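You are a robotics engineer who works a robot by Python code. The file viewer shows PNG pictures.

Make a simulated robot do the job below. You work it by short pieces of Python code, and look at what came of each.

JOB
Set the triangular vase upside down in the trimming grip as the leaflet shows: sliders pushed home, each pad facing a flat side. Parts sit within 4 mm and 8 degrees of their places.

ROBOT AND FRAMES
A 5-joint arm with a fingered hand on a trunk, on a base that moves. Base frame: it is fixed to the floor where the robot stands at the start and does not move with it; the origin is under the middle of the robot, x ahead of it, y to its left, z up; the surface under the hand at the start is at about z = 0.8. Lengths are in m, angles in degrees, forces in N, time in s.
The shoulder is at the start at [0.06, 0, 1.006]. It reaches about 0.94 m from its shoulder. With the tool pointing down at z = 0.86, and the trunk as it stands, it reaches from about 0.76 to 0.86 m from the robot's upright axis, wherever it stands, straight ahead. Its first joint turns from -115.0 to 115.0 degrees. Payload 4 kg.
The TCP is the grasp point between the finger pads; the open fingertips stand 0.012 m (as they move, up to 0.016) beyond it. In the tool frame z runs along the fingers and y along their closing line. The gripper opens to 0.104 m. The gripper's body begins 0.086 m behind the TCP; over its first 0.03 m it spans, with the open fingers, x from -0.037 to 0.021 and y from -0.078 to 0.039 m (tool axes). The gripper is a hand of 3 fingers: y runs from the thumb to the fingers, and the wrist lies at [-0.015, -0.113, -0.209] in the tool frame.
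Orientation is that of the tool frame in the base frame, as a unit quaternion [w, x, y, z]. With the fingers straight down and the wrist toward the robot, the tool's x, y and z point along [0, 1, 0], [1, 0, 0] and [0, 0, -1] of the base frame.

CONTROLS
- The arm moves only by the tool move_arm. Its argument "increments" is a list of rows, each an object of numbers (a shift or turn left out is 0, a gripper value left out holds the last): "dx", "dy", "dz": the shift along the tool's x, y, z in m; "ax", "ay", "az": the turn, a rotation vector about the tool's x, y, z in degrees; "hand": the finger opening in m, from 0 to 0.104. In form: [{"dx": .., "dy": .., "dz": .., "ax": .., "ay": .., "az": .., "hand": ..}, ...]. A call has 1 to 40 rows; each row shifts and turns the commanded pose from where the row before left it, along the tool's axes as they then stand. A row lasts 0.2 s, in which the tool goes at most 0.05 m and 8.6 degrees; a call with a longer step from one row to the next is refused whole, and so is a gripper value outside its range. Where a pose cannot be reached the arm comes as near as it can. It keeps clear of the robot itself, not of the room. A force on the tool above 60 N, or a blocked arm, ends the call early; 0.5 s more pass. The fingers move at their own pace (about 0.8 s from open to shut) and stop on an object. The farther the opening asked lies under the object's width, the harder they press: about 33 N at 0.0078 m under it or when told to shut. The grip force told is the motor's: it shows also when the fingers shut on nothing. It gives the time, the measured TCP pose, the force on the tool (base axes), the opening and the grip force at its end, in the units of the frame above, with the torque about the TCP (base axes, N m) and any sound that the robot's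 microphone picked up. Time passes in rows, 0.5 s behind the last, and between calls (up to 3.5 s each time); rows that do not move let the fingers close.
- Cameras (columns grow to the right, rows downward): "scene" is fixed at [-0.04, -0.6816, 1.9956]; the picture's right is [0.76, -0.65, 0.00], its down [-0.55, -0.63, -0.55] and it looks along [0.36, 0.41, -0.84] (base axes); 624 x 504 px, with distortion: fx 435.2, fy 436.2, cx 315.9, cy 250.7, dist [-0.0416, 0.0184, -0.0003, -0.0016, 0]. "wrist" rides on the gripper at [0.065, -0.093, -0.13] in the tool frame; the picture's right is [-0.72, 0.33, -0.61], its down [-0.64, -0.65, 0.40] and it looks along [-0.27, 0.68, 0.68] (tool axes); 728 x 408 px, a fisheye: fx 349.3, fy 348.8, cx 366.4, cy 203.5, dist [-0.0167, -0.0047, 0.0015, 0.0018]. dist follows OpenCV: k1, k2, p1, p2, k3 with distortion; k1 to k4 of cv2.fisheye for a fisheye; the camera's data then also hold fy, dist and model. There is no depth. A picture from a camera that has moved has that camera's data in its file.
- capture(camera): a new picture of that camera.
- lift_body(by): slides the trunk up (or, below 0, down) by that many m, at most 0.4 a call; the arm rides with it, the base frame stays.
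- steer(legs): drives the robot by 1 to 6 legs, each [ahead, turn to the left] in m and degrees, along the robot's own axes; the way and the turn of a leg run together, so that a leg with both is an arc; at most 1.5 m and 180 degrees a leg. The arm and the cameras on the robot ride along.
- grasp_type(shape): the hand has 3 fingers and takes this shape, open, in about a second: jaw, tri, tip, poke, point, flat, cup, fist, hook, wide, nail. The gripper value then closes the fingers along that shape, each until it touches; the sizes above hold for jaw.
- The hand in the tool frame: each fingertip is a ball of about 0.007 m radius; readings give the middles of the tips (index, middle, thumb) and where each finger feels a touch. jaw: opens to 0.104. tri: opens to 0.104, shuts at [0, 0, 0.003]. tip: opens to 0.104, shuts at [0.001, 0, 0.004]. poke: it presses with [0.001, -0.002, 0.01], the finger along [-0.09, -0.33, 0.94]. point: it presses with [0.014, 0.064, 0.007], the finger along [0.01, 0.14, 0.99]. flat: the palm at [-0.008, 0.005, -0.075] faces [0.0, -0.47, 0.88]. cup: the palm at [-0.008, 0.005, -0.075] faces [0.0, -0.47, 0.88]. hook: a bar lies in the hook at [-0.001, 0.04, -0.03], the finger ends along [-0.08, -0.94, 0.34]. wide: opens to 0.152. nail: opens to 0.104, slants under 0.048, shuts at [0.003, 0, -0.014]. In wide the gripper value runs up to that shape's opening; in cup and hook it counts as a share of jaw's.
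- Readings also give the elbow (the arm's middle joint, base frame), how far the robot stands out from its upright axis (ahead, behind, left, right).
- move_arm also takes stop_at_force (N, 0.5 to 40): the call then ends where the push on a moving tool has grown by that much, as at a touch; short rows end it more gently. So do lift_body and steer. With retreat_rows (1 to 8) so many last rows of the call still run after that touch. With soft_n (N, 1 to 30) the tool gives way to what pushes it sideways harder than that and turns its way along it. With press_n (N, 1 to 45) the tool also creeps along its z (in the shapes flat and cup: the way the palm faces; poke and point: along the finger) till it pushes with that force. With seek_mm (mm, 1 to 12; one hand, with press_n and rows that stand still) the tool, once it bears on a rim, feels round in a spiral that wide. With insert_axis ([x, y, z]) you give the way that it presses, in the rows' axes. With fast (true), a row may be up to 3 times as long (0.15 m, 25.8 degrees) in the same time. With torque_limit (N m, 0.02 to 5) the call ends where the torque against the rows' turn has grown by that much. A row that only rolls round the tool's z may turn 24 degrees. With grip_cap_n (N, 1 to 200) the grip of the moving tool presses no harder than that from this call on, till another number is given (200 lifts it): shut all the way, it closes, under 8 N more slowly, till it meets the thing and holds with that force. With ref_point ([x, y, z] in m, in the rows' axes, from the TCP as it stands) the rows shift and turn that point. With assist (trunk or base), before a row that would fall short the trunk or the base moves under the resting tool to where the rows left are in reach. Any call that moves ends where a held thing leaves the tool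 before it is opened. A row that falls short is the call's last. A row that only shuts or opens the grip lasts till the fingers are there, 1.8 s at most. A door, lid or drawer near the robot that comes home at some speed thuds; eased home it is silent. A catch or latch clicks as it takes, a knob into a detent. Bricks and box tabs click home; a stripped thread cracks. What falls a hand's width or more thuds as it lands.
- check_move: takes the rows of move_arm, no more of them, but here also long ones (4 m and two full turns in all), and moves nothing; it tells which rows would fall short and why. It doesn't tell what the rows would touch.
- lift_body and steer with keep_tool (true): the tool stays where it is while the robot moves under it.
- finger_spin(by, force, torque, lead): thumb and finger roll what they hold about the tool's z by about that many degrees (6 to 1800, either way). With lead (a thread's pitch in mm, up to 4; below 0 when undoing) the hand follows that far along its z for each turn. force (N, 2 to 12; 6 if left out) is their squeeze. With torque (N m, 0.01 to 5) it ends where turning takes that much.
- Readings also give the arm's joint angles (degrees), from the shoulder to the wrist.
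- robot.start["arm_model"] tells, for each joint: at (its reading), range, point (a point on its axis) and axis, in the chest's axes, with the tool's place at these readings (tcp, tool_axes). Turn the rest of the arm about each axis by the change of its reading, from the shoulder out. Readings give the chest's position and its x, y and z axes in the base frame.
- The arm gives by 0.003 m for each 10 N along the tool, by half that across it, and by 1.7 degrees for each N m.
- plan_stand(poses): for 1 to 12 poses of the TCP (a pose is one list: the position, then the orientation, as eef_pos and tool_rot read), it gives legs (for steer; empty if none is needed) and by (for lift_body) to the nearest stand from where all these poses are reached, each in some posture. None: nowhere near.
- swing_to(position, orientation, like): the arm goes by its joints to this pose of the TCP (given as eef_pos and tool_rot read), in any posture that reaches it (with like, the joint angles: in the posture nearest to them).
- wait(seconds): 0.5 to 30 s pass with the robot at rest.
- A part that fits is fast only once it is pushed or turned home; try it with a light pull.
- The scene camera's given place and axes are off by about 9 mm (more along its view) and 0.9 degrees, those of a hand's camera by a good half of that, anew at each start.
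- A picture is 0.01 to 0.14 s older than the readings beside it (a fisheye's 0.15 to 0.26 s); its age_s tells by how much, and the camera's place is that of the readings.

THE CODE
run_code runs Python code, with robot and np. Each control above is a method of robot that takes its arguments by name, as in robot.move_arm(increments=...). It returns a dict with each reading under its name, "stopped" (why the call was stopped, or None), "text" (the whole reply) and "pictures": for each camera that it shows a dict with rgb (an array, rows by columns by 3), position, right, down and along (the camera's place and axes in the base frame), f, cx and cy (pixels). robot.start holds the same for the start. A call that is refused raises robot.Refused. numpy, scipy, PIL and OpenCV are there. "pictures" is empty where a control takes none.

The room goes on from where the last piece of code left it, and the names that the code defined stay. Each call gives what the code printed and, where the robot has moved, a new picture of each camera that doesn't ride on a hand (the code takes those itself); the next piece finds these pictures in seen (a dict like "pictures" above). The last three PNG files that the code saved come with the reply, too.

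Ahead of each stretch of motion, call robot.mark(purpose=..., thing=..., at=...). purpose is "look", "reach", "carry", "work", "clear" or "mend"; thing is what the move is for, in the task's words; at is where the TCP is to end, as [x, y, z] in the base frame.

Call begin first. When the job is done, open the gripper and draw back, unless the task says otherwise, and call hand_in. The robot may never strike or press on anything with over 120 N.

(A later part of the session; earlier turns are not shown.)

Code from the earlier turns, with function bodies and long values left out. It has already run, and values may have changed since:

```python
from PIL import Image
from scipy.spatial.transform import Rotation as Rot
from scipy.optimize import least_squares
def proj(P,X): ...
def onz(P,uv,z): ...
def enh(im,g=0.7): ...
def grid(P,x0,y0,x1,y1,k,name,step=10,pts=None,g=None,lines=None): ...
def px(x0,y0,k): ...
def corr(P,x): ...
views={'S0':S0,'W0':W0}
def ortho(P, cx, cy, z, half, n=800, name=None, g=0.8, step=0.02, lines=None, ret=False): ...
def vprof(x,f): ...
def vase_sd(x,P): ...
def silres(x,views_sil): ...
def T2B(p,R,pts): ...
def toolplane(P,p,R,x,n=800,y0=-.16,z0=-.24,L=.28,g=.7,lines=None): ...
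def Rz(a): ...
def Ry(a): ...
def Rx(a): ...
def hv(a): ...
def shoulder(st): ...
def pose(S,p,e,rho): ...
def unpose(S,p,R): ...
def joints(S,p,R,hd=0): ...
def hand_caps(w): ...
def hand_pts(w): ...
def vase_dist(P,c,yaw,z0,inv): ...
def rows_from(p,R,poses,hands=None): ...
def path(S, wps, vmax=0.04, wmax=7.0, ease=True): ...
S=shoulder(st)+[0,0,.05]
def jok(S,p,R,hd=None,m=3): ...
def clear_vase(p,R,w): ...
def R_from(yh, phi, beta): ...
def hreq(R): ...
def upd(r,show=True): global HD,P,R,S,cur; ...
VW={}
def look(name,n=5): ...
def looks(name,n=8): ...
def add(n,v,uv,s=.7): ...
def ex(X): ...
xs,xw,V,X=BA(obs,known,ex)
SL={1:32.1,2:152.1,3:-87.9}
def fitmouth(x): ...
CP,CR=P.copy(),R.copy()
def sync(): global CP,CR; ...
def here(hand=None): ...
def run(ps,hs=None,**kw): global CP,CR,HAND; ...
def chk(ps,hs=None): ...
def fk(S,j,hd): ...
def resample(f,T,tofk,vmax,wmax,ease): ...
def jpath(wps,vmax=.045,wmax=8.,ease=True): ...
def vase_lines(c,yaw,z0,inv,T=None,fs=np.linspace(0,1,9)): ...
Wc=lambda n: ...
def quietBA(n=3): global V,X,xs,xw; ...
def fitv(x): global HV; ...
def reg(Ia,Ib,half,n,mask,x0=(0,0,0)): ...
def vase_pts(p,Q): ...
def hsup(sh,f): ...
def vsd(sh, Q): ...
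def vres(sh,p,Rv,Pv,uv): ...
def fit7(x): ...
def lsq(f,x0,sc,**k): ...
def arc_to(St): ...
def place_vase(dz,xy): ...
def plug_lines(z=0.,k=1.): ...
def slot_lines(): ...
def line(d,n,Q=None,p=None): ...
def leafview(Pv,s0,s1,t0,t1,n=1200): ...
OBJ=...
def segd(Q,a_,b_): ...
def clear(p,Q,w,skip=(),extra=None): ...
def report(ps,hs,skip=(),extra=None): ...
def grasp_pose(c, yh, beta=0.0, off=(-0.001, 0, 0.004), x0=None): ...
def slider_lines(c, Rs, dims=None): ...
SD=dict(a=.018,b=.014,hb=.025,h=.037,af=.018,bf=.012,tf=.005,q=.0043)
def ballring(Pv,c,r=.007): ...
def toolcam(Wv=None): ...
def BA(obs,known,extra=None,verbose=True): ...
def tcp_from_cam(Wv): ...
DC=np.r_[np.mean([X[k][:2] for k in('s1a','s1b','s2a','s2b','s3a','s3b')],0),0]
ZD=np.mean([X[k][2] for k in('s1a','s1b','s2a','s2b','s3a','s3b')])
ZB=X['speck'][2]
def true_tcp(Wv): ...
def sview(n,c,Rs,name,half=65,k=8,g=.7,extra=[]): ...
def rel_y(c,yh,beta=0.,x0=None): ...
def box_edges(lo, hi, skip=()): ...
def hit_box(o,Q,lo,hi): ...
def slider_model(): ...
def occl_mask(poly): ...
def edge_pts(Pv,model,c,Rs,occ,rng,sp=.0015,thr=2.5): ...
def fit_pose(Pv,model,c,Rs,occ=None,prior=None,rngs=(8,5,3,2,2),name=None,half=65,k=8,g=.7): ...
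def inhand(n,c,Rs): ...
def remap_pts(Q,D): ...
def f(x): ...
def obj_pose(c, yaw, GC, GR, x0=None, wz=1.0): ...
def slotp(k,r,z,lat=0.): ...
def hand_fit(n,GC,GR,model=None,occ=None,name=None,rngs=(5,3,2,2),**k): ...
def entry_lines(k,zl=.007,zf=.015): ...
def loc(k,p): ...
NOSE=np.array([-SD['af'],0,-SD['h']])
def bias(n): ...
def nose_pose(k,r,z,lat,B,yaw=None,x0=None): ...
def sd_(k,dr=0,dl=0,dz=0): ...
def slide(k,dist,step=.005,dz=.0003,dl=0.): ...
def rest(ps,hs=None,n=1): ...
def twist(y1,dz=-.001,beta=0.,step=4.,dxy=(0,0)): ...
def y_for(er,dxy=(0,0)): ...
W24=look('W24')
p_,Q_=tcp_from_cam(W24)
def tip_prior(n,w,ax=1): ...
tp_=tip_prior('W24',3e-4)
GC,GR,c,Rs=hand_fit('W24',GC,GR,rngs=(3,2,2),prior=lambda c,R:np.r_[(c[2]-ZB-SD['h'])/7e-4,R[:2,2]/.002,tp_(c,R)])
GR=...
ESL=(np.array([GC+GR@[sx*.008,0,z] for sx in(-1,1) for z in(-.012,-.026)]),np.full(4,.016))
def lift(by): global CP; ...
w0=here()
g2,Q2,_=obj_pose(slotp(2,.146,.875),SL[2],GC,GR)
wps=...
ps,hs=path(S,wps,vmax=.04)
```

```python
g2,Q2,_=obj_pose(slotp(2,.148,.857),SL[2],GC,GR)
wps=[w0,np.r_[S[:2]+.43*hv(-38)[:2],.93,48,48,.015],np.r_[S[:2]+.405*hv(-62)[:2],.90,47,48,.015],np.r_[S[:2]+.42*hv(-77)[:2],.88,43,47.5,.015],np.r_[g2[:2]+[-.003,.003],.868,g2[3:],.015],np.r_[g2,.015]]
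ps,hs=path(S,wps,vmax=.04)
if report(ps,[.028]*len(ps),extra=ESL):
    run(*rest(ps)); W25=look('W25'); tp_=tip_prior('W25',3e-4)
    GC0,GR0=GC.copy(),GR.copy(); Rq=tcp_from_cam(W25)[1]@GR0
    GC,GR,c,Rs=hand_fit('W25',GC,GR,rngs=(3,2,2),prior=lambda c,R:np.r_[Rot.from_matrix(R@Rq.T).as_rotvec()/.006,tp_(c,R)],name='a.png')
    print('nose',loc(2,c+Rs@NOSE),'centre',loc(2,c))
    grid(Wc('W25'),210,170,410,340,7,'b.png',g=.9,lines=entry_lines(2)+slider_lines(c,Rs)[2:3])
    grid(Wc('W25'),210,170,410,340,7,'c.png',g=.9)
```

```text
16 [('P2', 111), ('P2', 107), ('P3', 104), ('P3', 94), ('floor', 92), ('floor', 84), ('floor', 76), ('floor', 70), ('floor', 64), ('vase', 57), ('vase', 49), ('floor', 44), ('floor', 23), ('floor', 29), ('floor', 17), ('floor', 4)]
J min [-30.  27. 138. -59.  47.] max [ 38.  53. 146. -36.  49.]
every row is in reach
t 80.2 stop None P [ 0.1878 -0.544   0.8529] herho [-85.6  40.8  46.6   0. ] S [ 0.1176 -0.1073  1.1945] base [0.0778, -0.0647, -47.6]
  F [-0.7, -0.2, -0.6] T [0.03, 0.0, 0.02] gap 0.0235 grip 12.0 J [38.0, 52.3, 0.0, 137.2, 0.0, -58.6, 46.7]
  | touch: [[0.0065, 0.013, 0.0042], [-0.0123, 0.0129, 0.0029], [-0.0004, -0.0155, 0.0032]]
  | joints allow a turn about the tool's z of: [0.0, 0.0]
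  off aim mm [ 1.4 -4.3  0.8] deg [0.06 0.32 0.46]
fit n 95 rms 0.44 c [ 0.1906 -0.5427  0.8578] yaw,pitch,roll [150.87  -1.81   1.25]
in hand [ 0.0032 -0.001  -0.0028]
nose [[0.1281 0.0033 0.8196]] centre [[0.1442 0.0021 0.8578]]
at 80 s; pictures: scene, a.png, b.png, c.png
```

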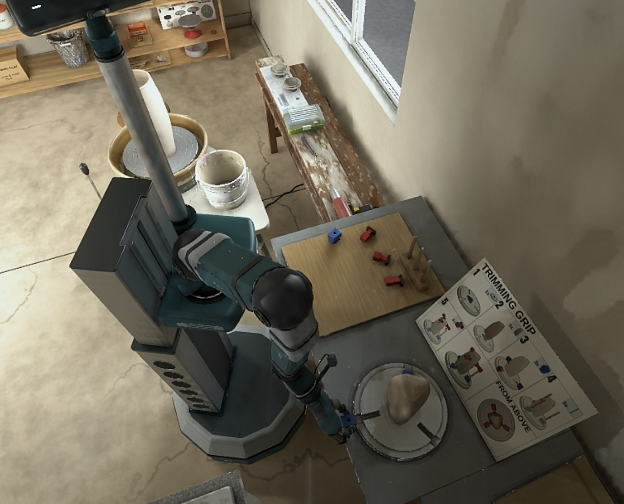

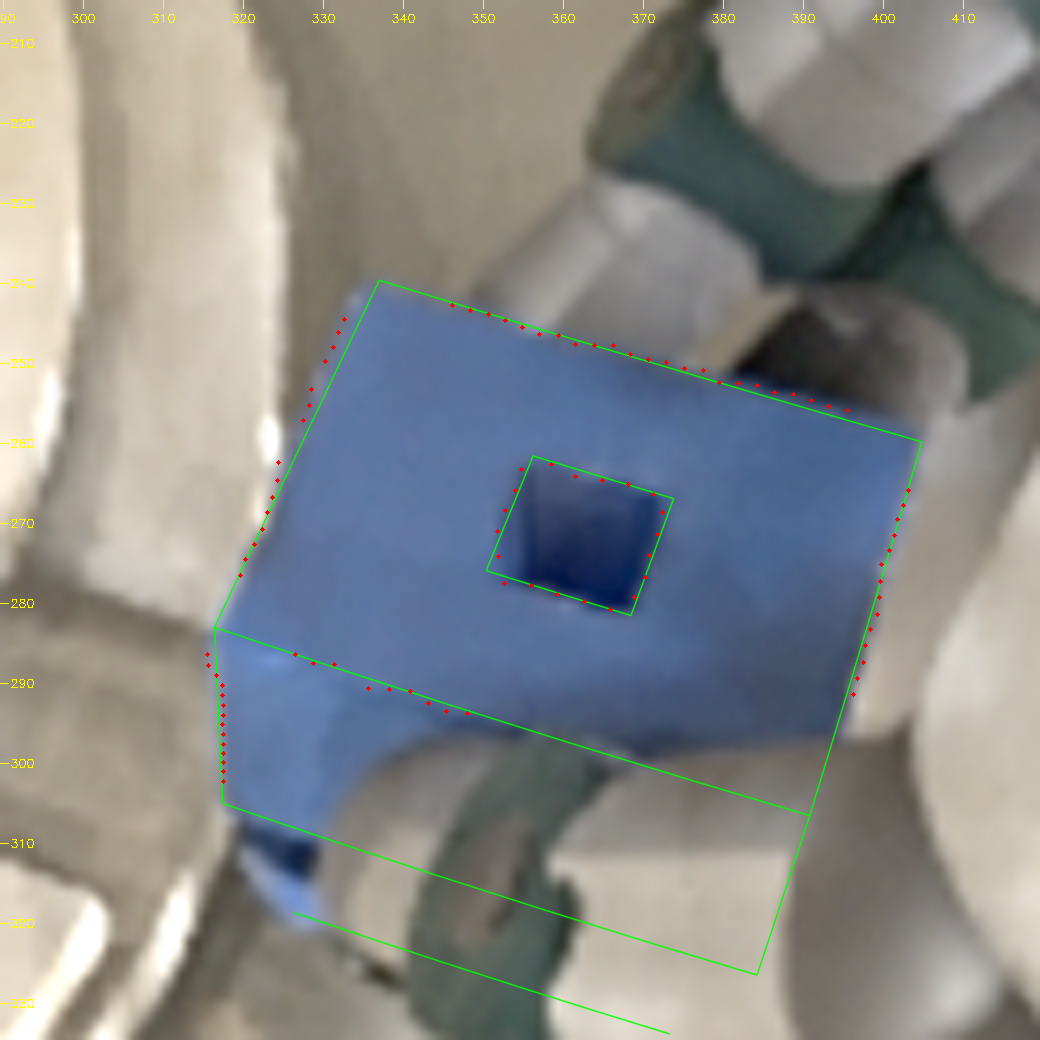

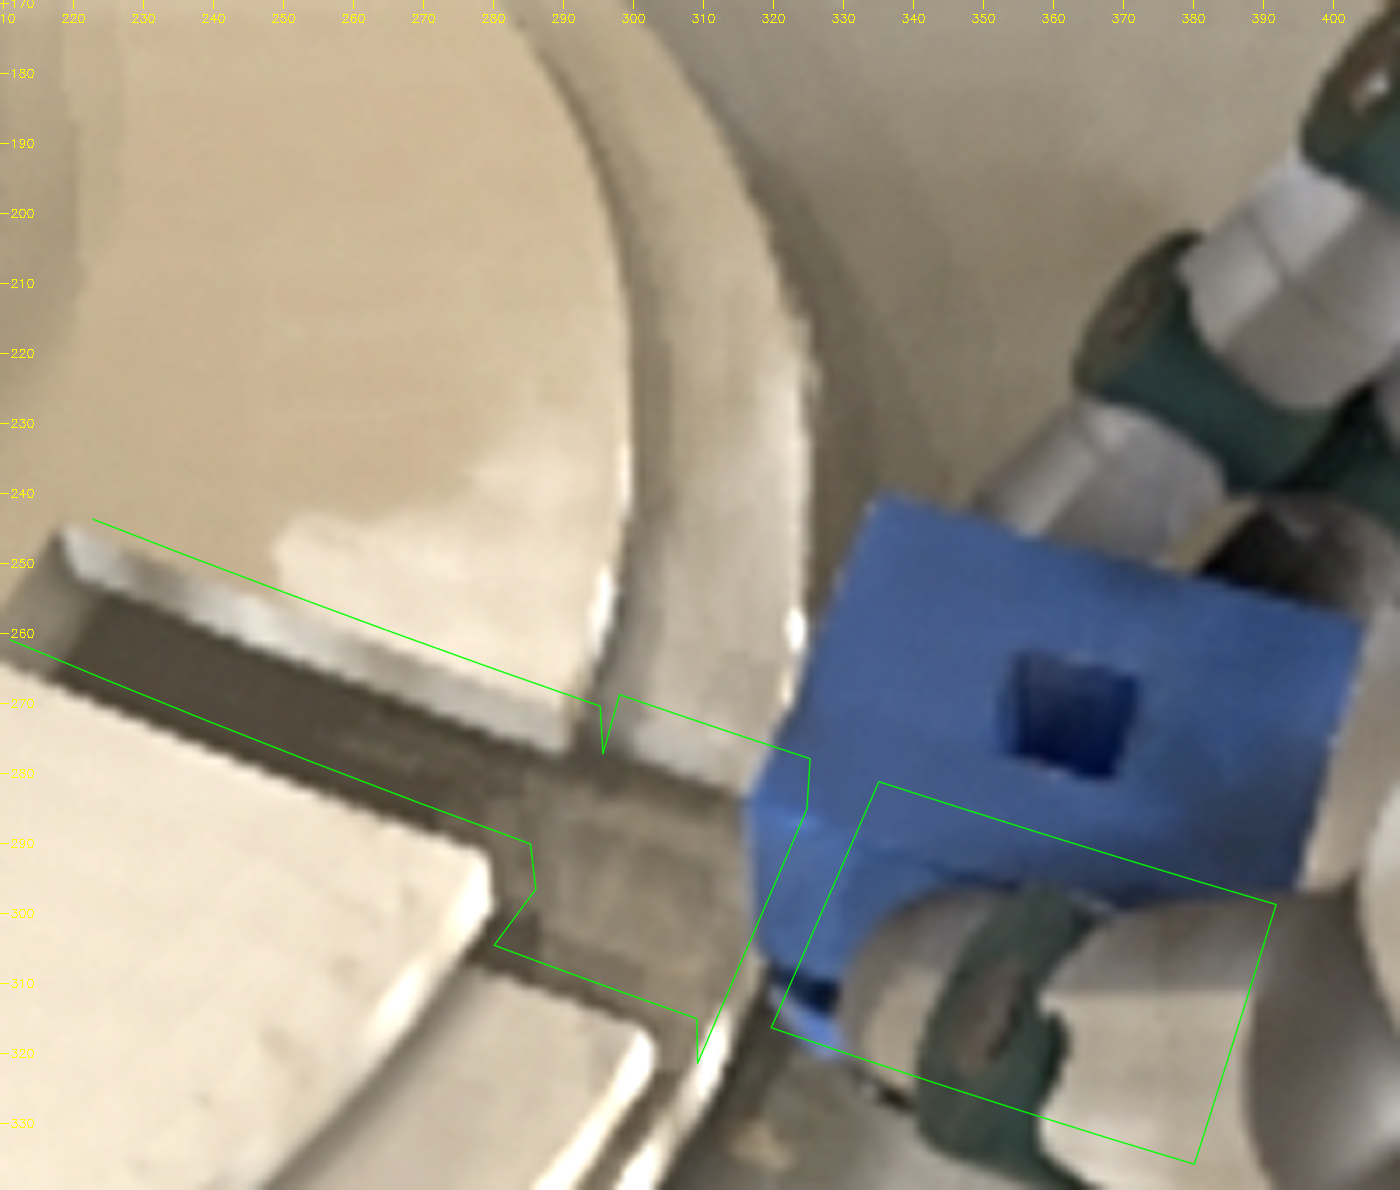

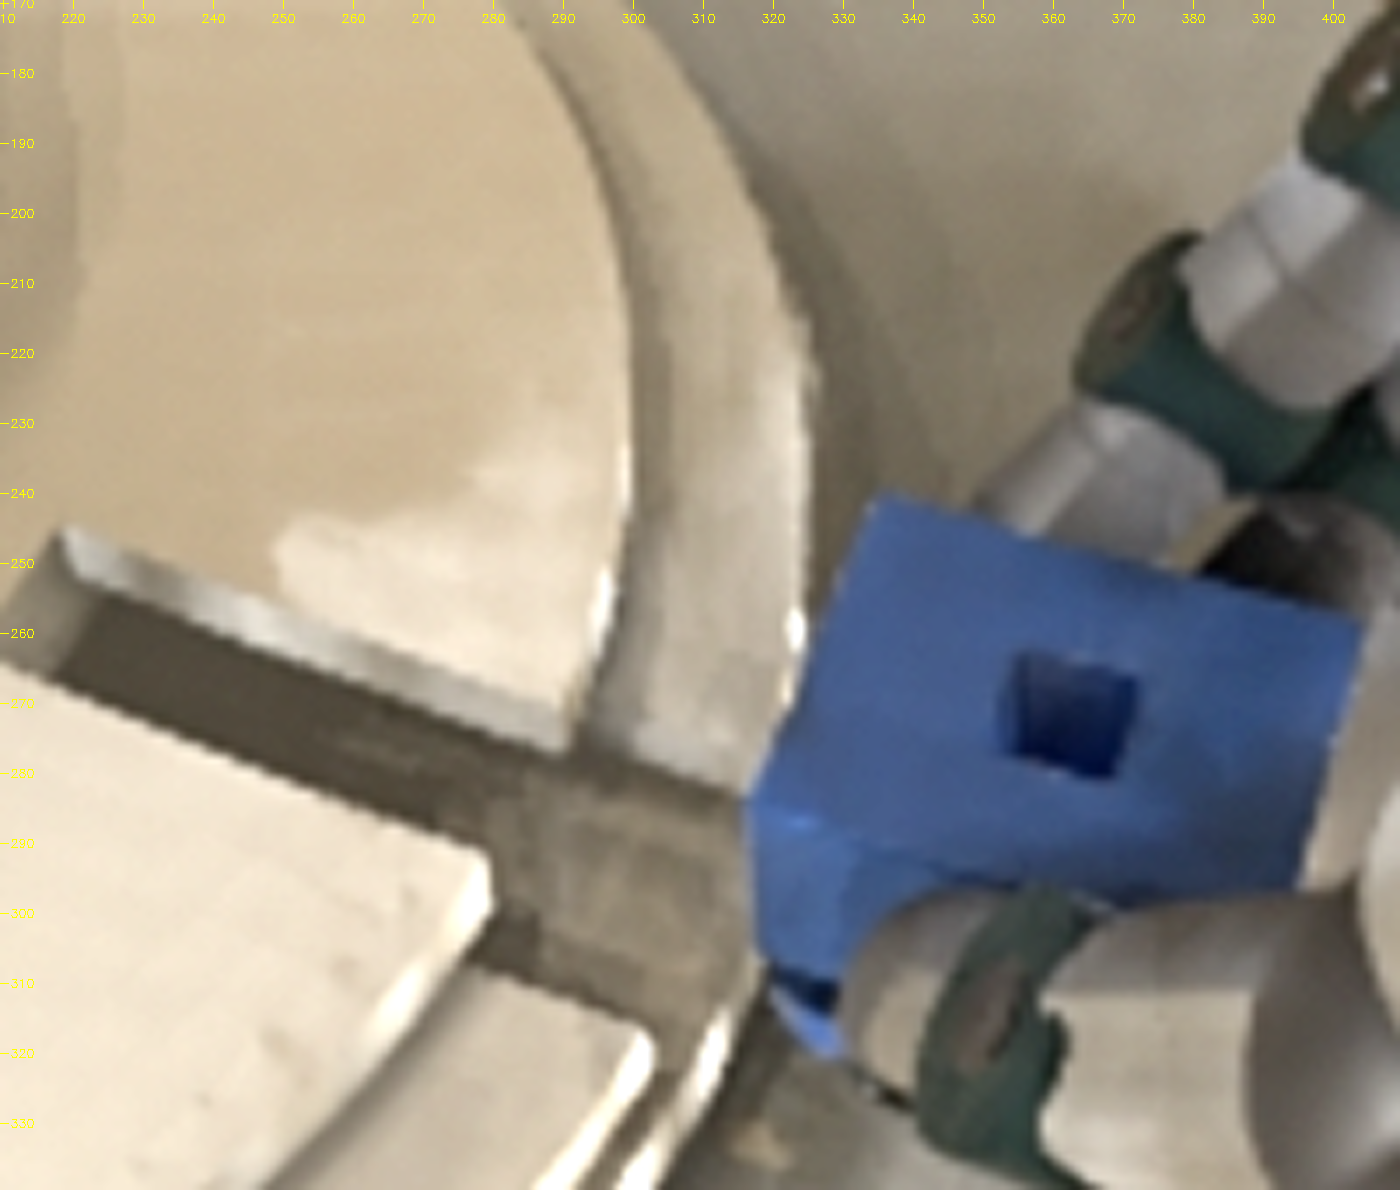

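```python
b25=px(210,170,7)
print(loc(2,onz(Wc('W25'),[b25(62,525),b25(0,660),b25(488,853),b25(568,715)],ZD)),loc(2,onz(Wc('W25'),[b25(470,955),b25(648,1030)],ZD-.007)))
p1=CP+sd_(2,-.005,-.0047,.0005); p2=CP+sd_(2,-.0115,-.0047,.0005)
run(line(p1-CP,1)+line(p2-p1,1,p=p1)+line([0,0,-.008],4,p=p2),stop_at_force=2)
def look_slider(n,k,name='b.png',box=(210,170,410,340),ax=1,sg=.006):
    global GC,GR,c,Rs
    look(n); tp_=tip_prior(n,3e-4,ax); Rq=tcp_from_cam(views[n])[1]@GR
    GC,GR,c,Rs=hand_fit(n,GC,GR,rngs=(4,3,2,2),prior=lambda c,R:np.r_[Rot.from_matrix(R@Rq.T).as_rotvec()/sg,tp_(c,R)])
    print('nose',loc(k,c+Rs@NOSE),'centre',loc(k,c))
    grid(Wc(n),*box,7,name,g=.9,lines=entry_lines(k)+slider_lines(c,Rs)[0:3:2])
look_slider('W26',2)
```

```text
[[ 0.0568  0.0053  0.8315]
 [ 0.0593 -0.0091  0.8315]
 [ 0.1043 -0.0091  0.8315]
 [ 0.105   0.0052  0.8315]] [[ 0.1046 -0.0146  0.8245]
 [ 0.1199 -0.0154  0.8245]]
t 82.2 stop stopped in row 6: the force on the tool changed by as much as was asked; the commanded pose now lies on the row's line, as far along as the tool got P [ 0.1992 -0.5447  0.8491] herho [-84.1  40.7  46.9  -0. ] S [ 0.1175 -0.1073  1.1944] base [0.0778, -0.0647, -47.6]
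  F [0.1, -0.4, 0.3] T [0.0, 0.04, 0.0] gap 0.0235 grip 12.7 J [36.5, 53.1, 0.0, 136.3, 0.0, -58.7, 46.9]
  | touch: [[0.0059, 0.0125, 0.0047], [-0.0131, 0.0147, 0.0034], [-0.0014, -0.0159, 0.0033]]
  | joints allow a turn about the tool's z of: [0.0, 0.0]
  | stopped in row 6: the force on the tool changed by as much as was asked; the commanded pose now lies on the row's line, as far along as the tool got
  off aim mm [-1.   0.5  3.7] deg [-0.06 -0.26 -0.33]
fit n 92 rms 0.40 c [ 0.203  -0.543   0.8535] yaw,pitch,roll [152.35  -1.58   1.14]
in hand [ 0.0031 -0.0009 -0.0026]
nose [[ 0.1168 -0.0027  0.8154]] centre [[ 0.1332 -0.0033  0.8535]]
at 82 s; pictures: scene, b.png
```

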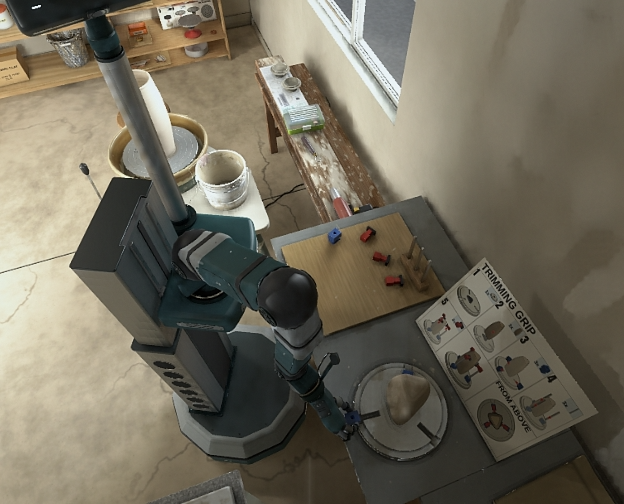

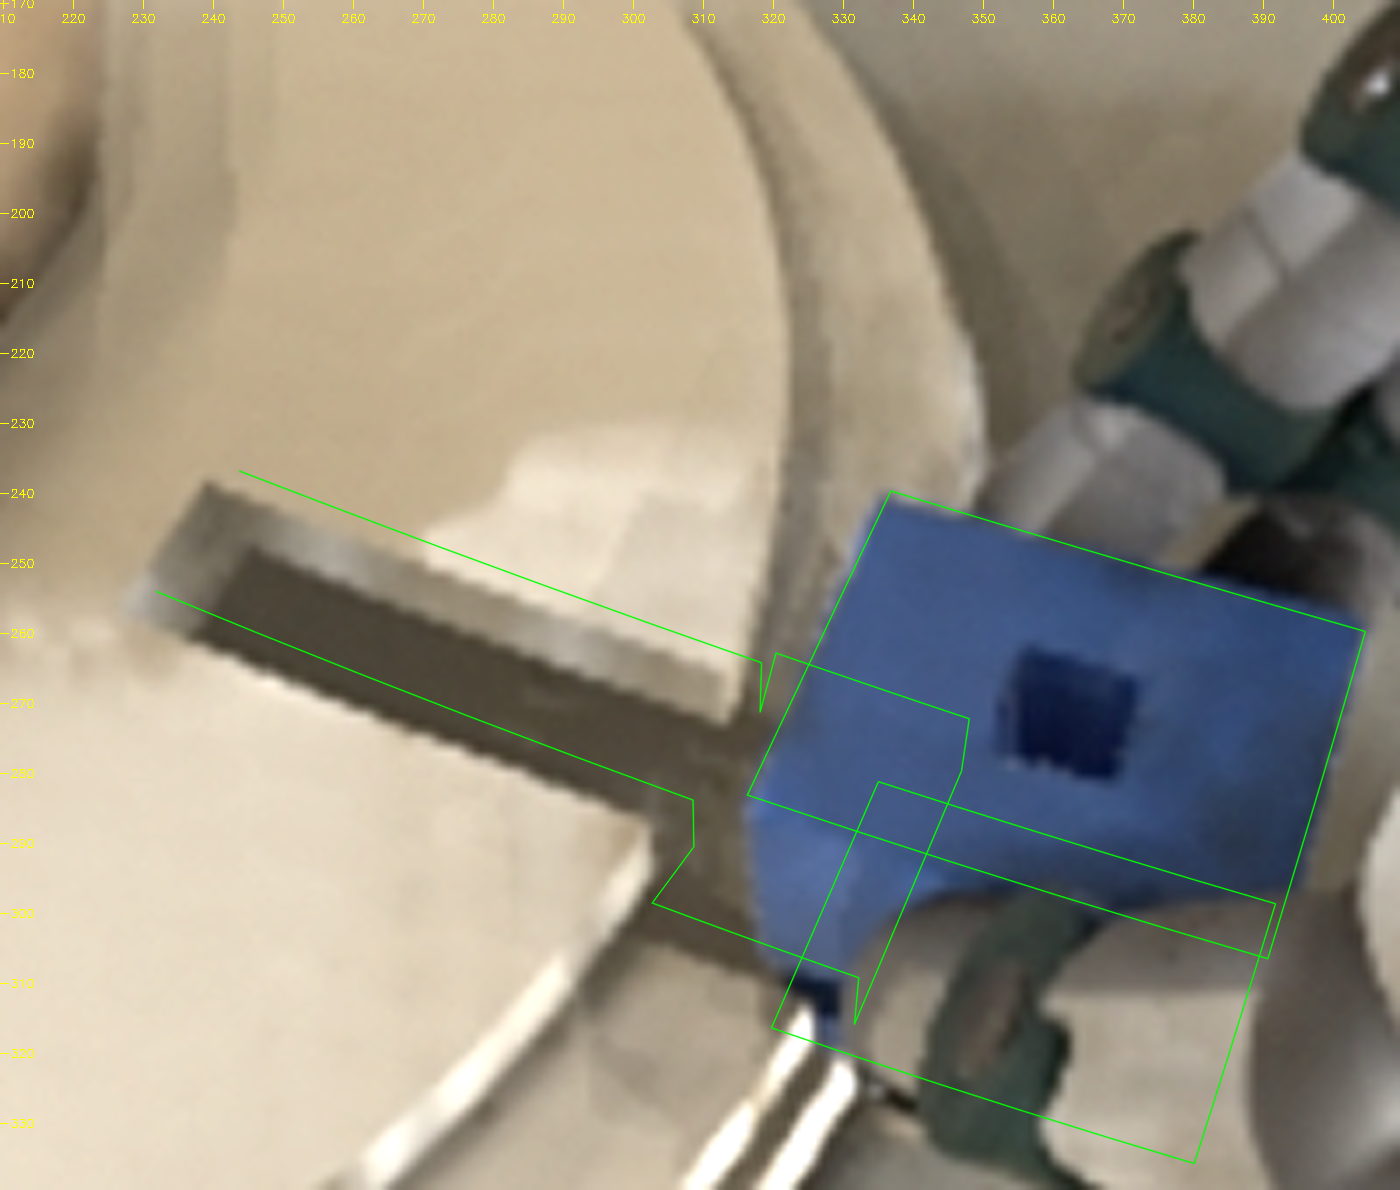

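```python
ps=slide(2,.064,dl=.0003); print([clear(q,Q,.028) for q,Q in ps])
robot.mark(purpose='work',thing='slider',at=[float(v) for v in ps[-1][0]])
run(ps,stop_at_force=9)
look_slider('W27',2,box=(290,200,490,370),sg=.03)
S27=looks('S27'); grid(S27,340,380,410,450,14,'c.png',g=.7,lines=slider_lines(slotp(2,.0765,.853),Rz(SL[2]))[:1])
```

```text
[('floor', 17), ('floor', 15), ('floor', 15), ('floor', 7), ('floor', 7), ('floor', 7), ('floor', 1), ('floor', 1), ('floor', 1), ('floor', 1), ('floor', 0), ('floor', 0), ('floor', 0)]
t 84.4 stop stopped in row 8: the force on the tool changed by as much as was asked; the commanded pose now lies on the row's line, as far along as the tool got P [ 0.2253 -0.5576  0.849 ] herho [-81.1  41.1  50.4  -0.1] S [ 0.1176 -0.1074  1.1944] base [0.0778, -0.0648, -47.6]
  F [-0.6, -0.4, -1.4] T [0.02, -0.03, -0.01] gap 0.024 grip 11.6 J [33.6, 53.2, 0.0, 133.4, 0.0, -55.5, 50.4]
  | touch: [[0.0057, 0.0129, 0.004], [-0.0124, 0.0133, 0.0041], [-0.001, -0.0152, 0.0023]]
  | joints allow a turn about the tool's z of: [0.0, 0.0]
  | stopped in row 8: the force on the tool changed by as much as was asked; the commanded pose now lies on the row's line, as far along as the tool got
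  off aim mm [-27.9  17.8  -0.3] deg [ 0.01  1.73 -1.46]
fit n 98 rms 0.38 c [ 0.2292 -0.5556  0.8541] yaw,pitch,roll [153.43  -2.26   0.22]
in hand [ 0.0035 -0.0011 -0.0035]
nose [[ 0.0882 -0.0047  0.8158]] centre [[ 0.1041 -0.0045  0.8541]]
at 84 s; pictures: scene, b.png, c.png
```

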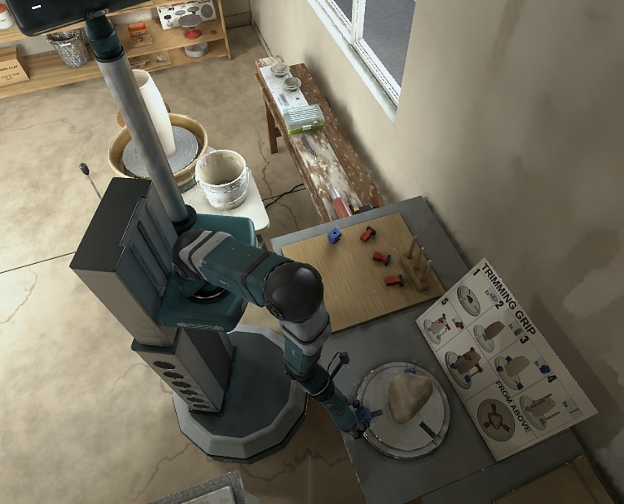

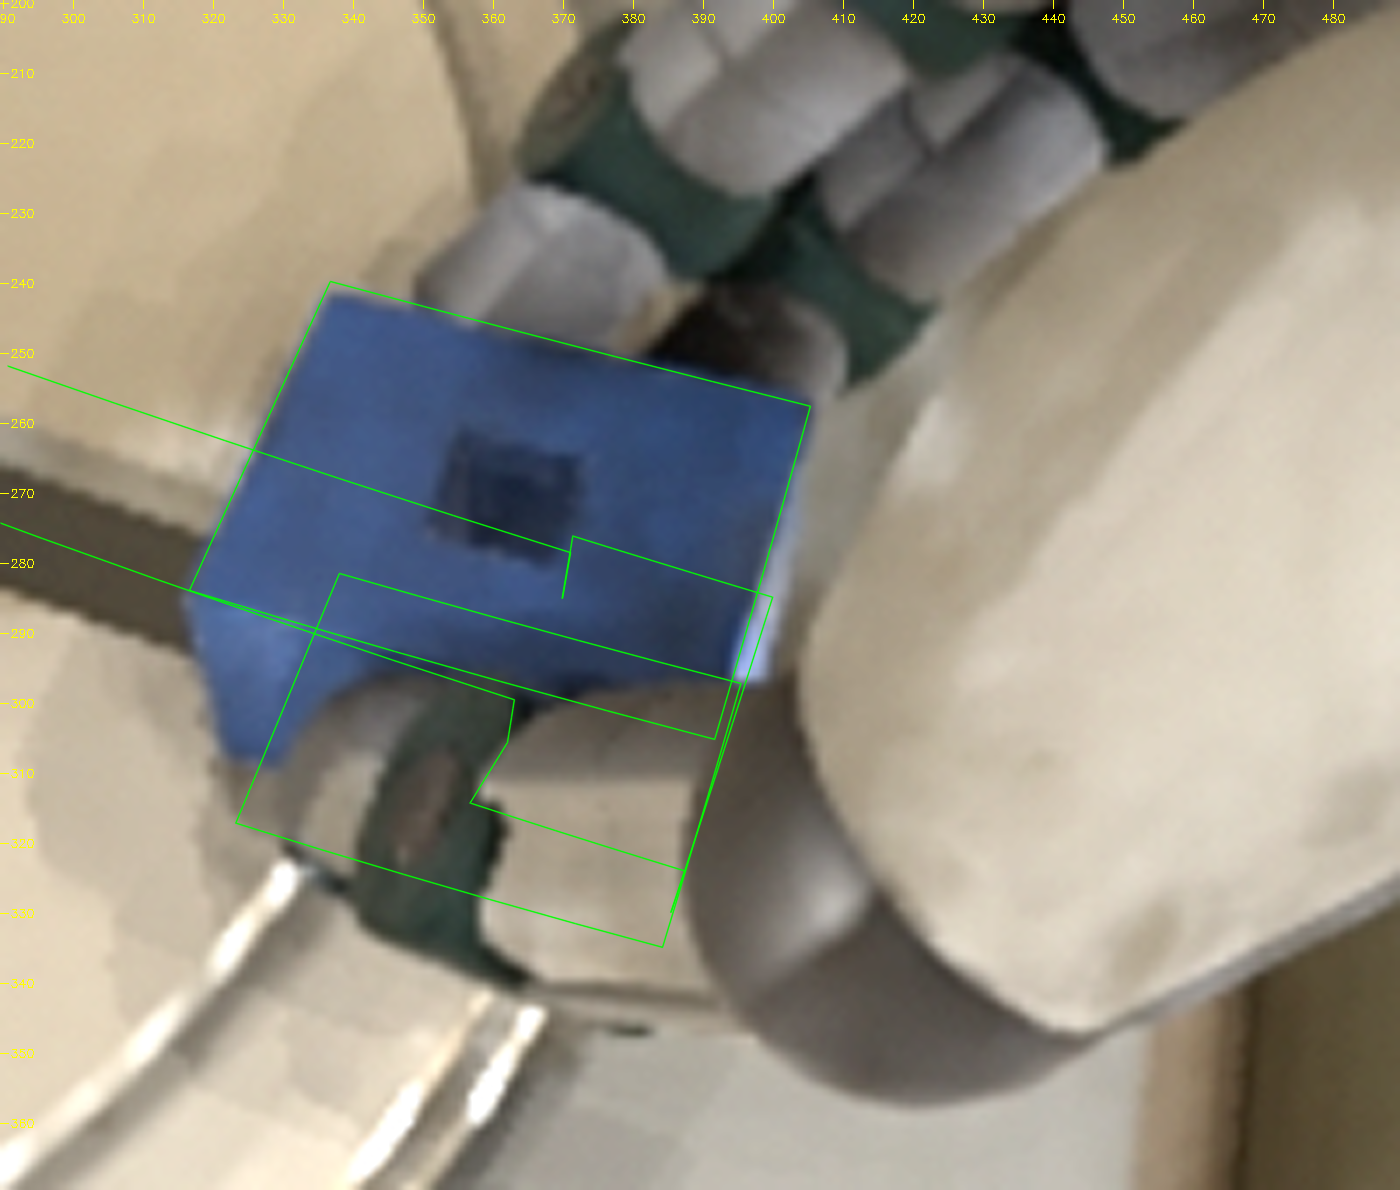

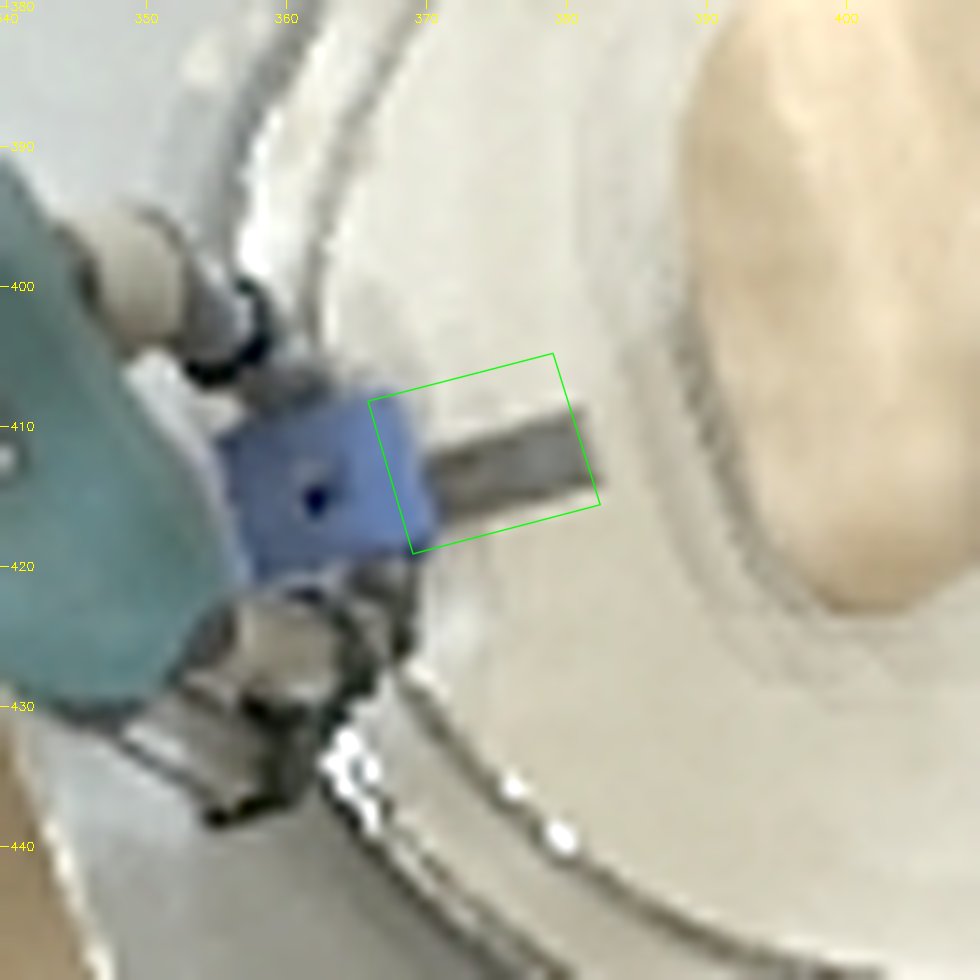

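```python
import inspect
Sn=looks('s46')
print(list(VW.keys()), list(views.keys()))
L=slot_lines() if slot_lines.__code__.co_argcount==0 else None
ortho(Sn,DC[0],DC[1],ZD,.16,900,'o1.png',lines=L)
Wn=look('w46'); Image.fromarray(enh(Wn['rgb'],.8)).resize((1456,816),Image.BICUBIC).save('w.png')
grid(Sn,300,330,480,500,5,'g.png',g=.8)
```

```text
['S1', 'S2', 'S4', 'S5', 'S7', 'S8', 'S10', 'S16', 'S17', 'S18', 'S27', 's46'] ['S0', 'W0', 'W1', 'W2', 'W3', 'W4', 'W5', 'W6', 'W7', 'W8', 'W9', 'W10', 'W11', 'W12', 'W13', 'W14', 'W15', 'W16', 'W17', 'W18', 'W19', 'W19b', 'W20', 'W21', 'W22', 'W23', 'W24', 'W25', 'W26', 'W27']
at 84 s; pictures: o1.png, w.png, g.png
```

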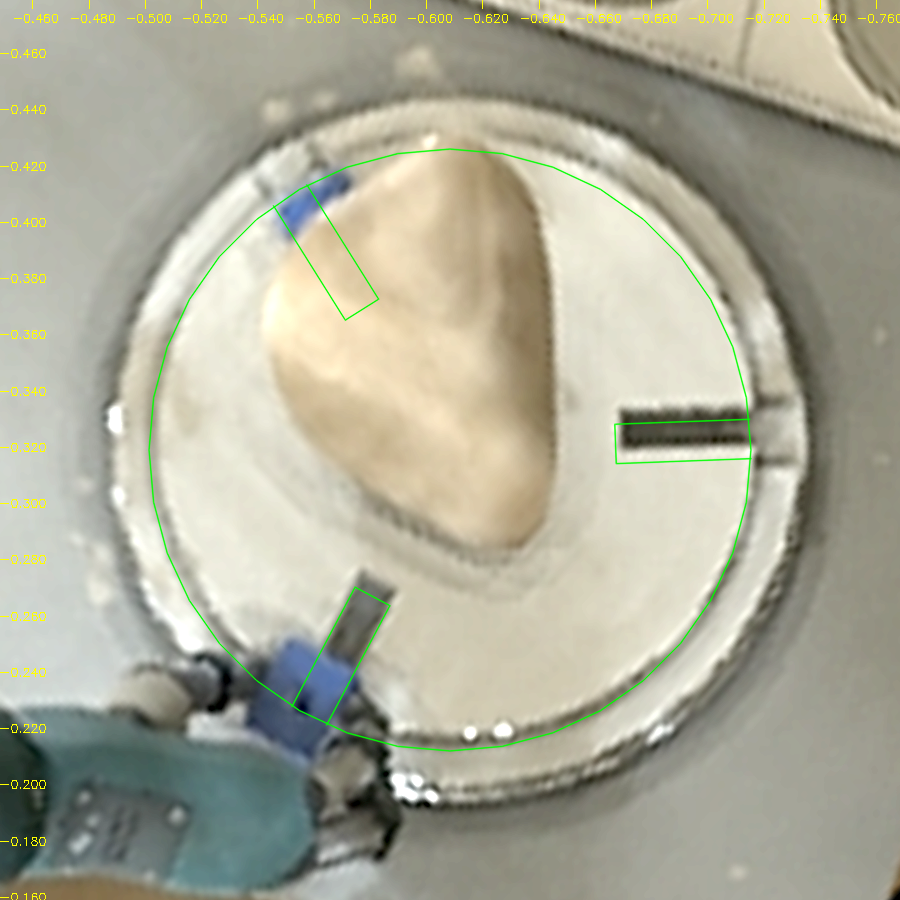

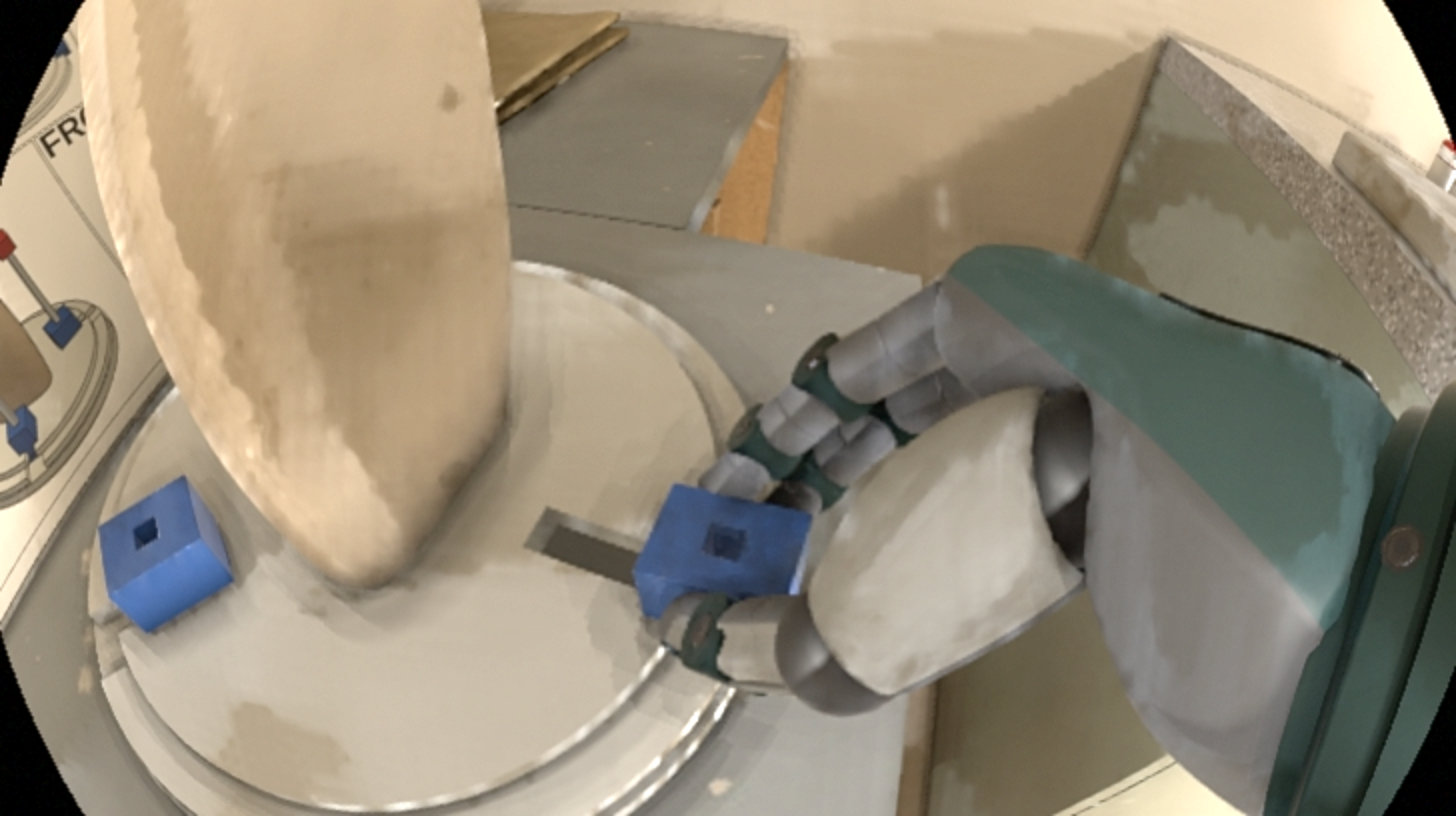

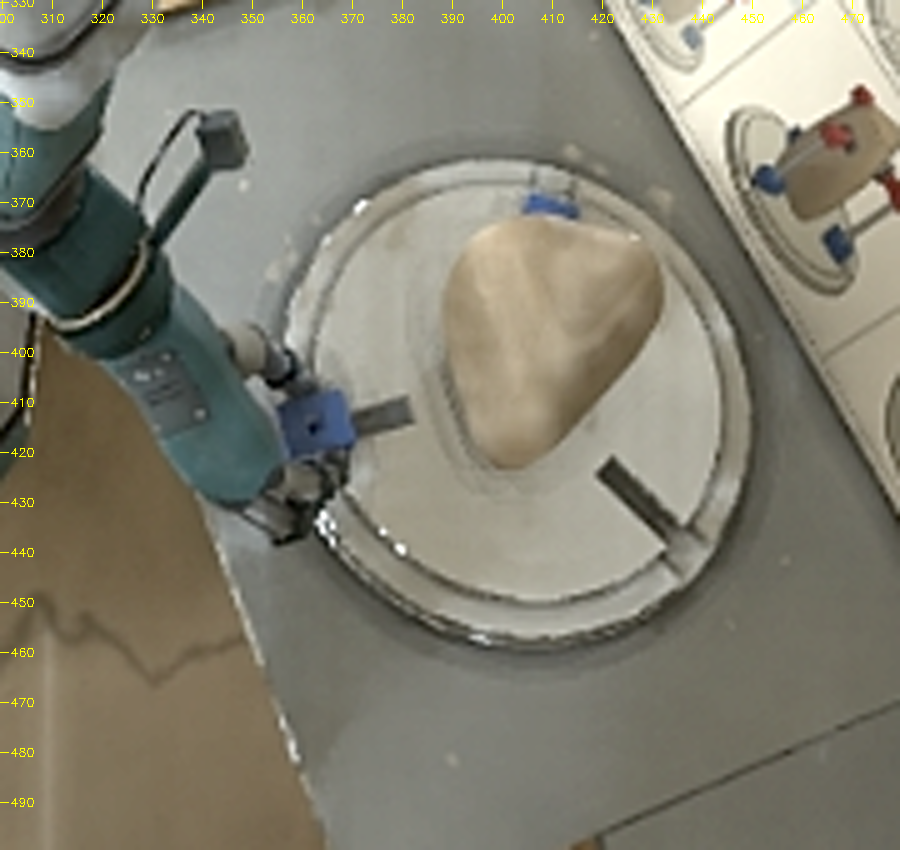

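```python
from scipy.ndimage import map_coordinates, gaussian_filter
def samp(Pv,pts):
    uv=proj(Pv,pts); g=Pv['rgb'].astype(float).mean(2)
    return map_coordinates(g,[uv[:,1],uv[:,0]],order=3,mode='nearest')
def disc_reg(Pa,Pb,DCa,regs,x0=(0,0,0)):
    # regs: list of point sets in picture a's disc position
    va=[samp(Pa,q) for q in regs]
    def f(x):
        out=[]
        for q,a in zip(regs,va):
            q2=(q-DCa)@Rz(x[2]).T+DCa+[x[0]*1e-3,x[1]*1e-3,0]; b=samp(Pb,q2)
            out.append((a-a.mean())/a.std()-(b-b.mean())/b.std())
        return np.concatenate(out)
    so=least_squares(f,x0,diff_step=None,x_scale=1.,jac='3-point',loss='soft_l1',f_scale=.5); return so.x,np.sqrt(np.mean(so.fun**2))
def patch(k,r0,r1,l=.014,z=ZD): return np.array([slotp(k,r,z,w) for r in np.arange(r0,r1,.001) for w in np.arange(-l,l+1e-6,.001)])
def ring(a0,a1,r0=.1,r1=.112): return np.array([DC+r*hv(a)+[0,0,ZD] for a in np.arange(a0,a1,1.) for r in np.arange(r0,r1,.001)])
Sa_=corr(views['S0'],xs)
regs=[patch(3,.052,.125),patch(2,.052,.072),ring(-170,-105),ring(-70,-30),ring(65,110)]
for nm in ['S16','S18','S27','s46']:
    print(nm,disc_reg(Sa_,corr(VW[nm],xs),DC,regs,(3,-1,0)))
ortho(Sa_,DC[0],DC[1],ZD,.16,900,'o0.png',lines=slot_lines())
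print(cur['text'])
```

```text
S16 (array([-0.0937,  0.0283, -0.0063]), np.float64(0.2044406634693375))
S18 (array([-0.1205,  0.0293,  0.0099]), np.float64(0.22383289305163168))
S27 (array([ 6.265 , -2.4488, -0.2789]), np.float64(0.35821659492474156))
s46 (array([ 6.255 , -2.443 , -0.2714]), np.float64(0.3589882549440691))
clock: 84.4
eef_pos: [0.2253, -0.5576, 0.849]
tool_rot: [0.071, 0.922, -0.241, 0.296]
wrist_force: [-0.6, -0.4, -1.4]
torque: [0.02, -0.03, -0.01]
finger_gap: 0.024
finger_force: 11.6
shape: wide
fingertips: [[0.0067, 0.017, 0.0041], [-0.0102, 0.0191, 0.0037], [-0.0007, -0.0205, 0.0015]]
touch: [[0.0057, 0.0129, 0.004], [-0.0124, 0.0133, 0.0041], [-0.001, -0.0152, 0.0023]]
joint angles: [33.6, 53.2, 0.0, 133.4, 0.0, -55.5, 50.4]
elbow: [0.1619, -0.4008, 1.3676]
joints allow a turn about the tool's z of: [0.0, 0.0]
trunk travel left (down, up): [-0.708, 0.282]
robot x, y, heading: [0.0778, -0.0648, -47.6]
stands out: [0.487, 0.286, 0.326, 0.326]
chest position: [0.077, -0.0632, 1.1944]
chest axes: [[0.6761, -0.7368, 0.0], [0.7368, 0.6761, 0.0002], [-0.0001, -0.0001, 1.0]]
stopped in row 8: the force on the tool changed by as much as was asked; the commanded pose now lies on the row's line, as far along as the tool got
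at 84 s; pictures: o0.png
```

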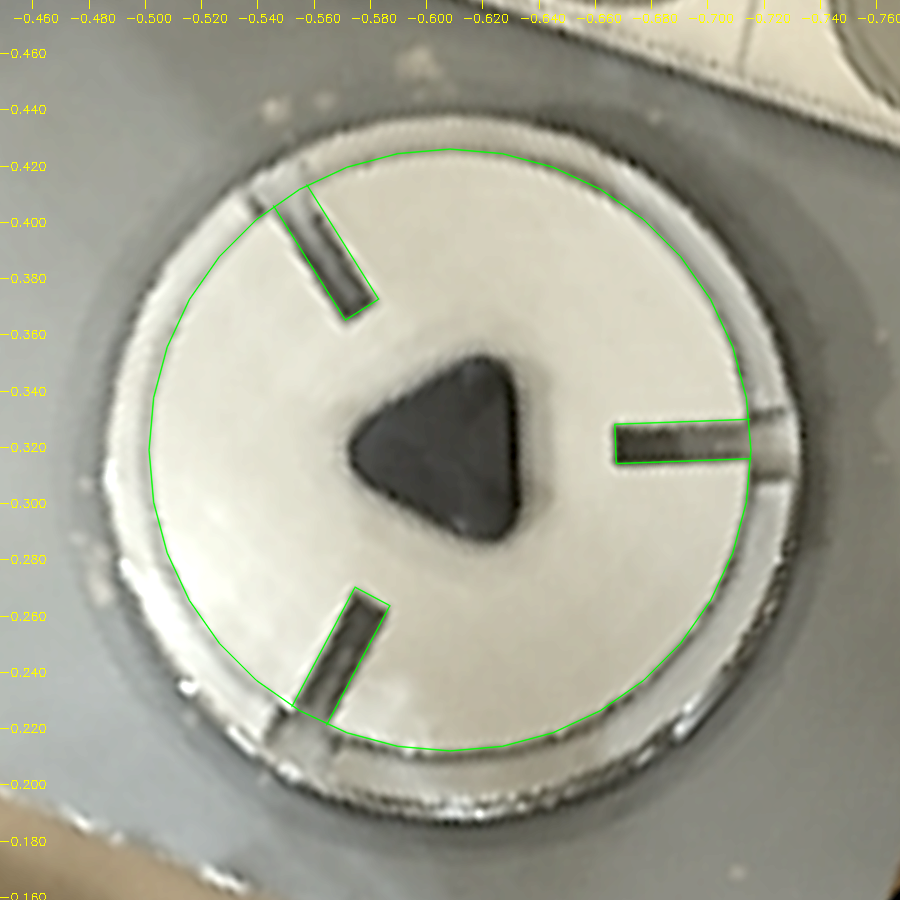

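```python
DC0=DC.copy(); SL0=dict(SL)
DC=DC0+[.00626,-.00244,0]; SL={k:v-.27 for k,v in SL0.items()}
print(DC,SL)
look_slider('W28',2,box=(240,190,440,370))
tips=np.array(cur['fingertips']); Pc,Rc=tcp_from_cam(views['W28'])[:2]
print('tips slot frame',loc(2,Pc+tips@Rc.T)); print('tips in slider', (Pc+tips@Rc.T-c)@Rs)
print('tips r',np.linalg.norm((Pc+tips@Rc.T-DC)[:,:2],axis=1))
print(GC,GR,P,Pc)
grid(Wc('W28'),250,200,430,360,8,'c.png',g=.8)
```

```text
[ 0.3254 -0.6107  0.    ] {1: 31.830000000000002, 2: 151.82999999999998, 3: -88.17}
fit n 98 rms 0.36 c [ 0.2292 -0.5556  0.8541] yaw,pitch,roll [153.44  -2.36   0.25]
in hand [ 0.0036 -0.0011 -0.0035]
nose [[ 0.0949 -0.0035  0.8158]] centre [[ 0.1108 -0.0032  0.8541]]
tips slot frame [[ 0.1041  0.015   0.8495]
 [ 0.1181  0.0168  0.84  ]
 [ 0.111  -0.0227  0.8478]]
tips in slider [[-0.0064  0.0183 -0.0044]
 [ 0.0073  0.0197 -0.0145]
 [-0.0005 -0.0195 -0.0062]]
tips r [0.1051 0.1193 0.1133]
[ 0.0036 -0.0011 -0.0035] [[-0.7876  0.0443  0.6146]
 [ 0.0423  0.9989 -0.0177]
 [-0.6147  0.012  -0.7887]] [ 0.2253 -0.5576  0.849 ] [ 0.2279 -0.5562  0.8492]
at 84 s; pictures: b.png, c.png
```

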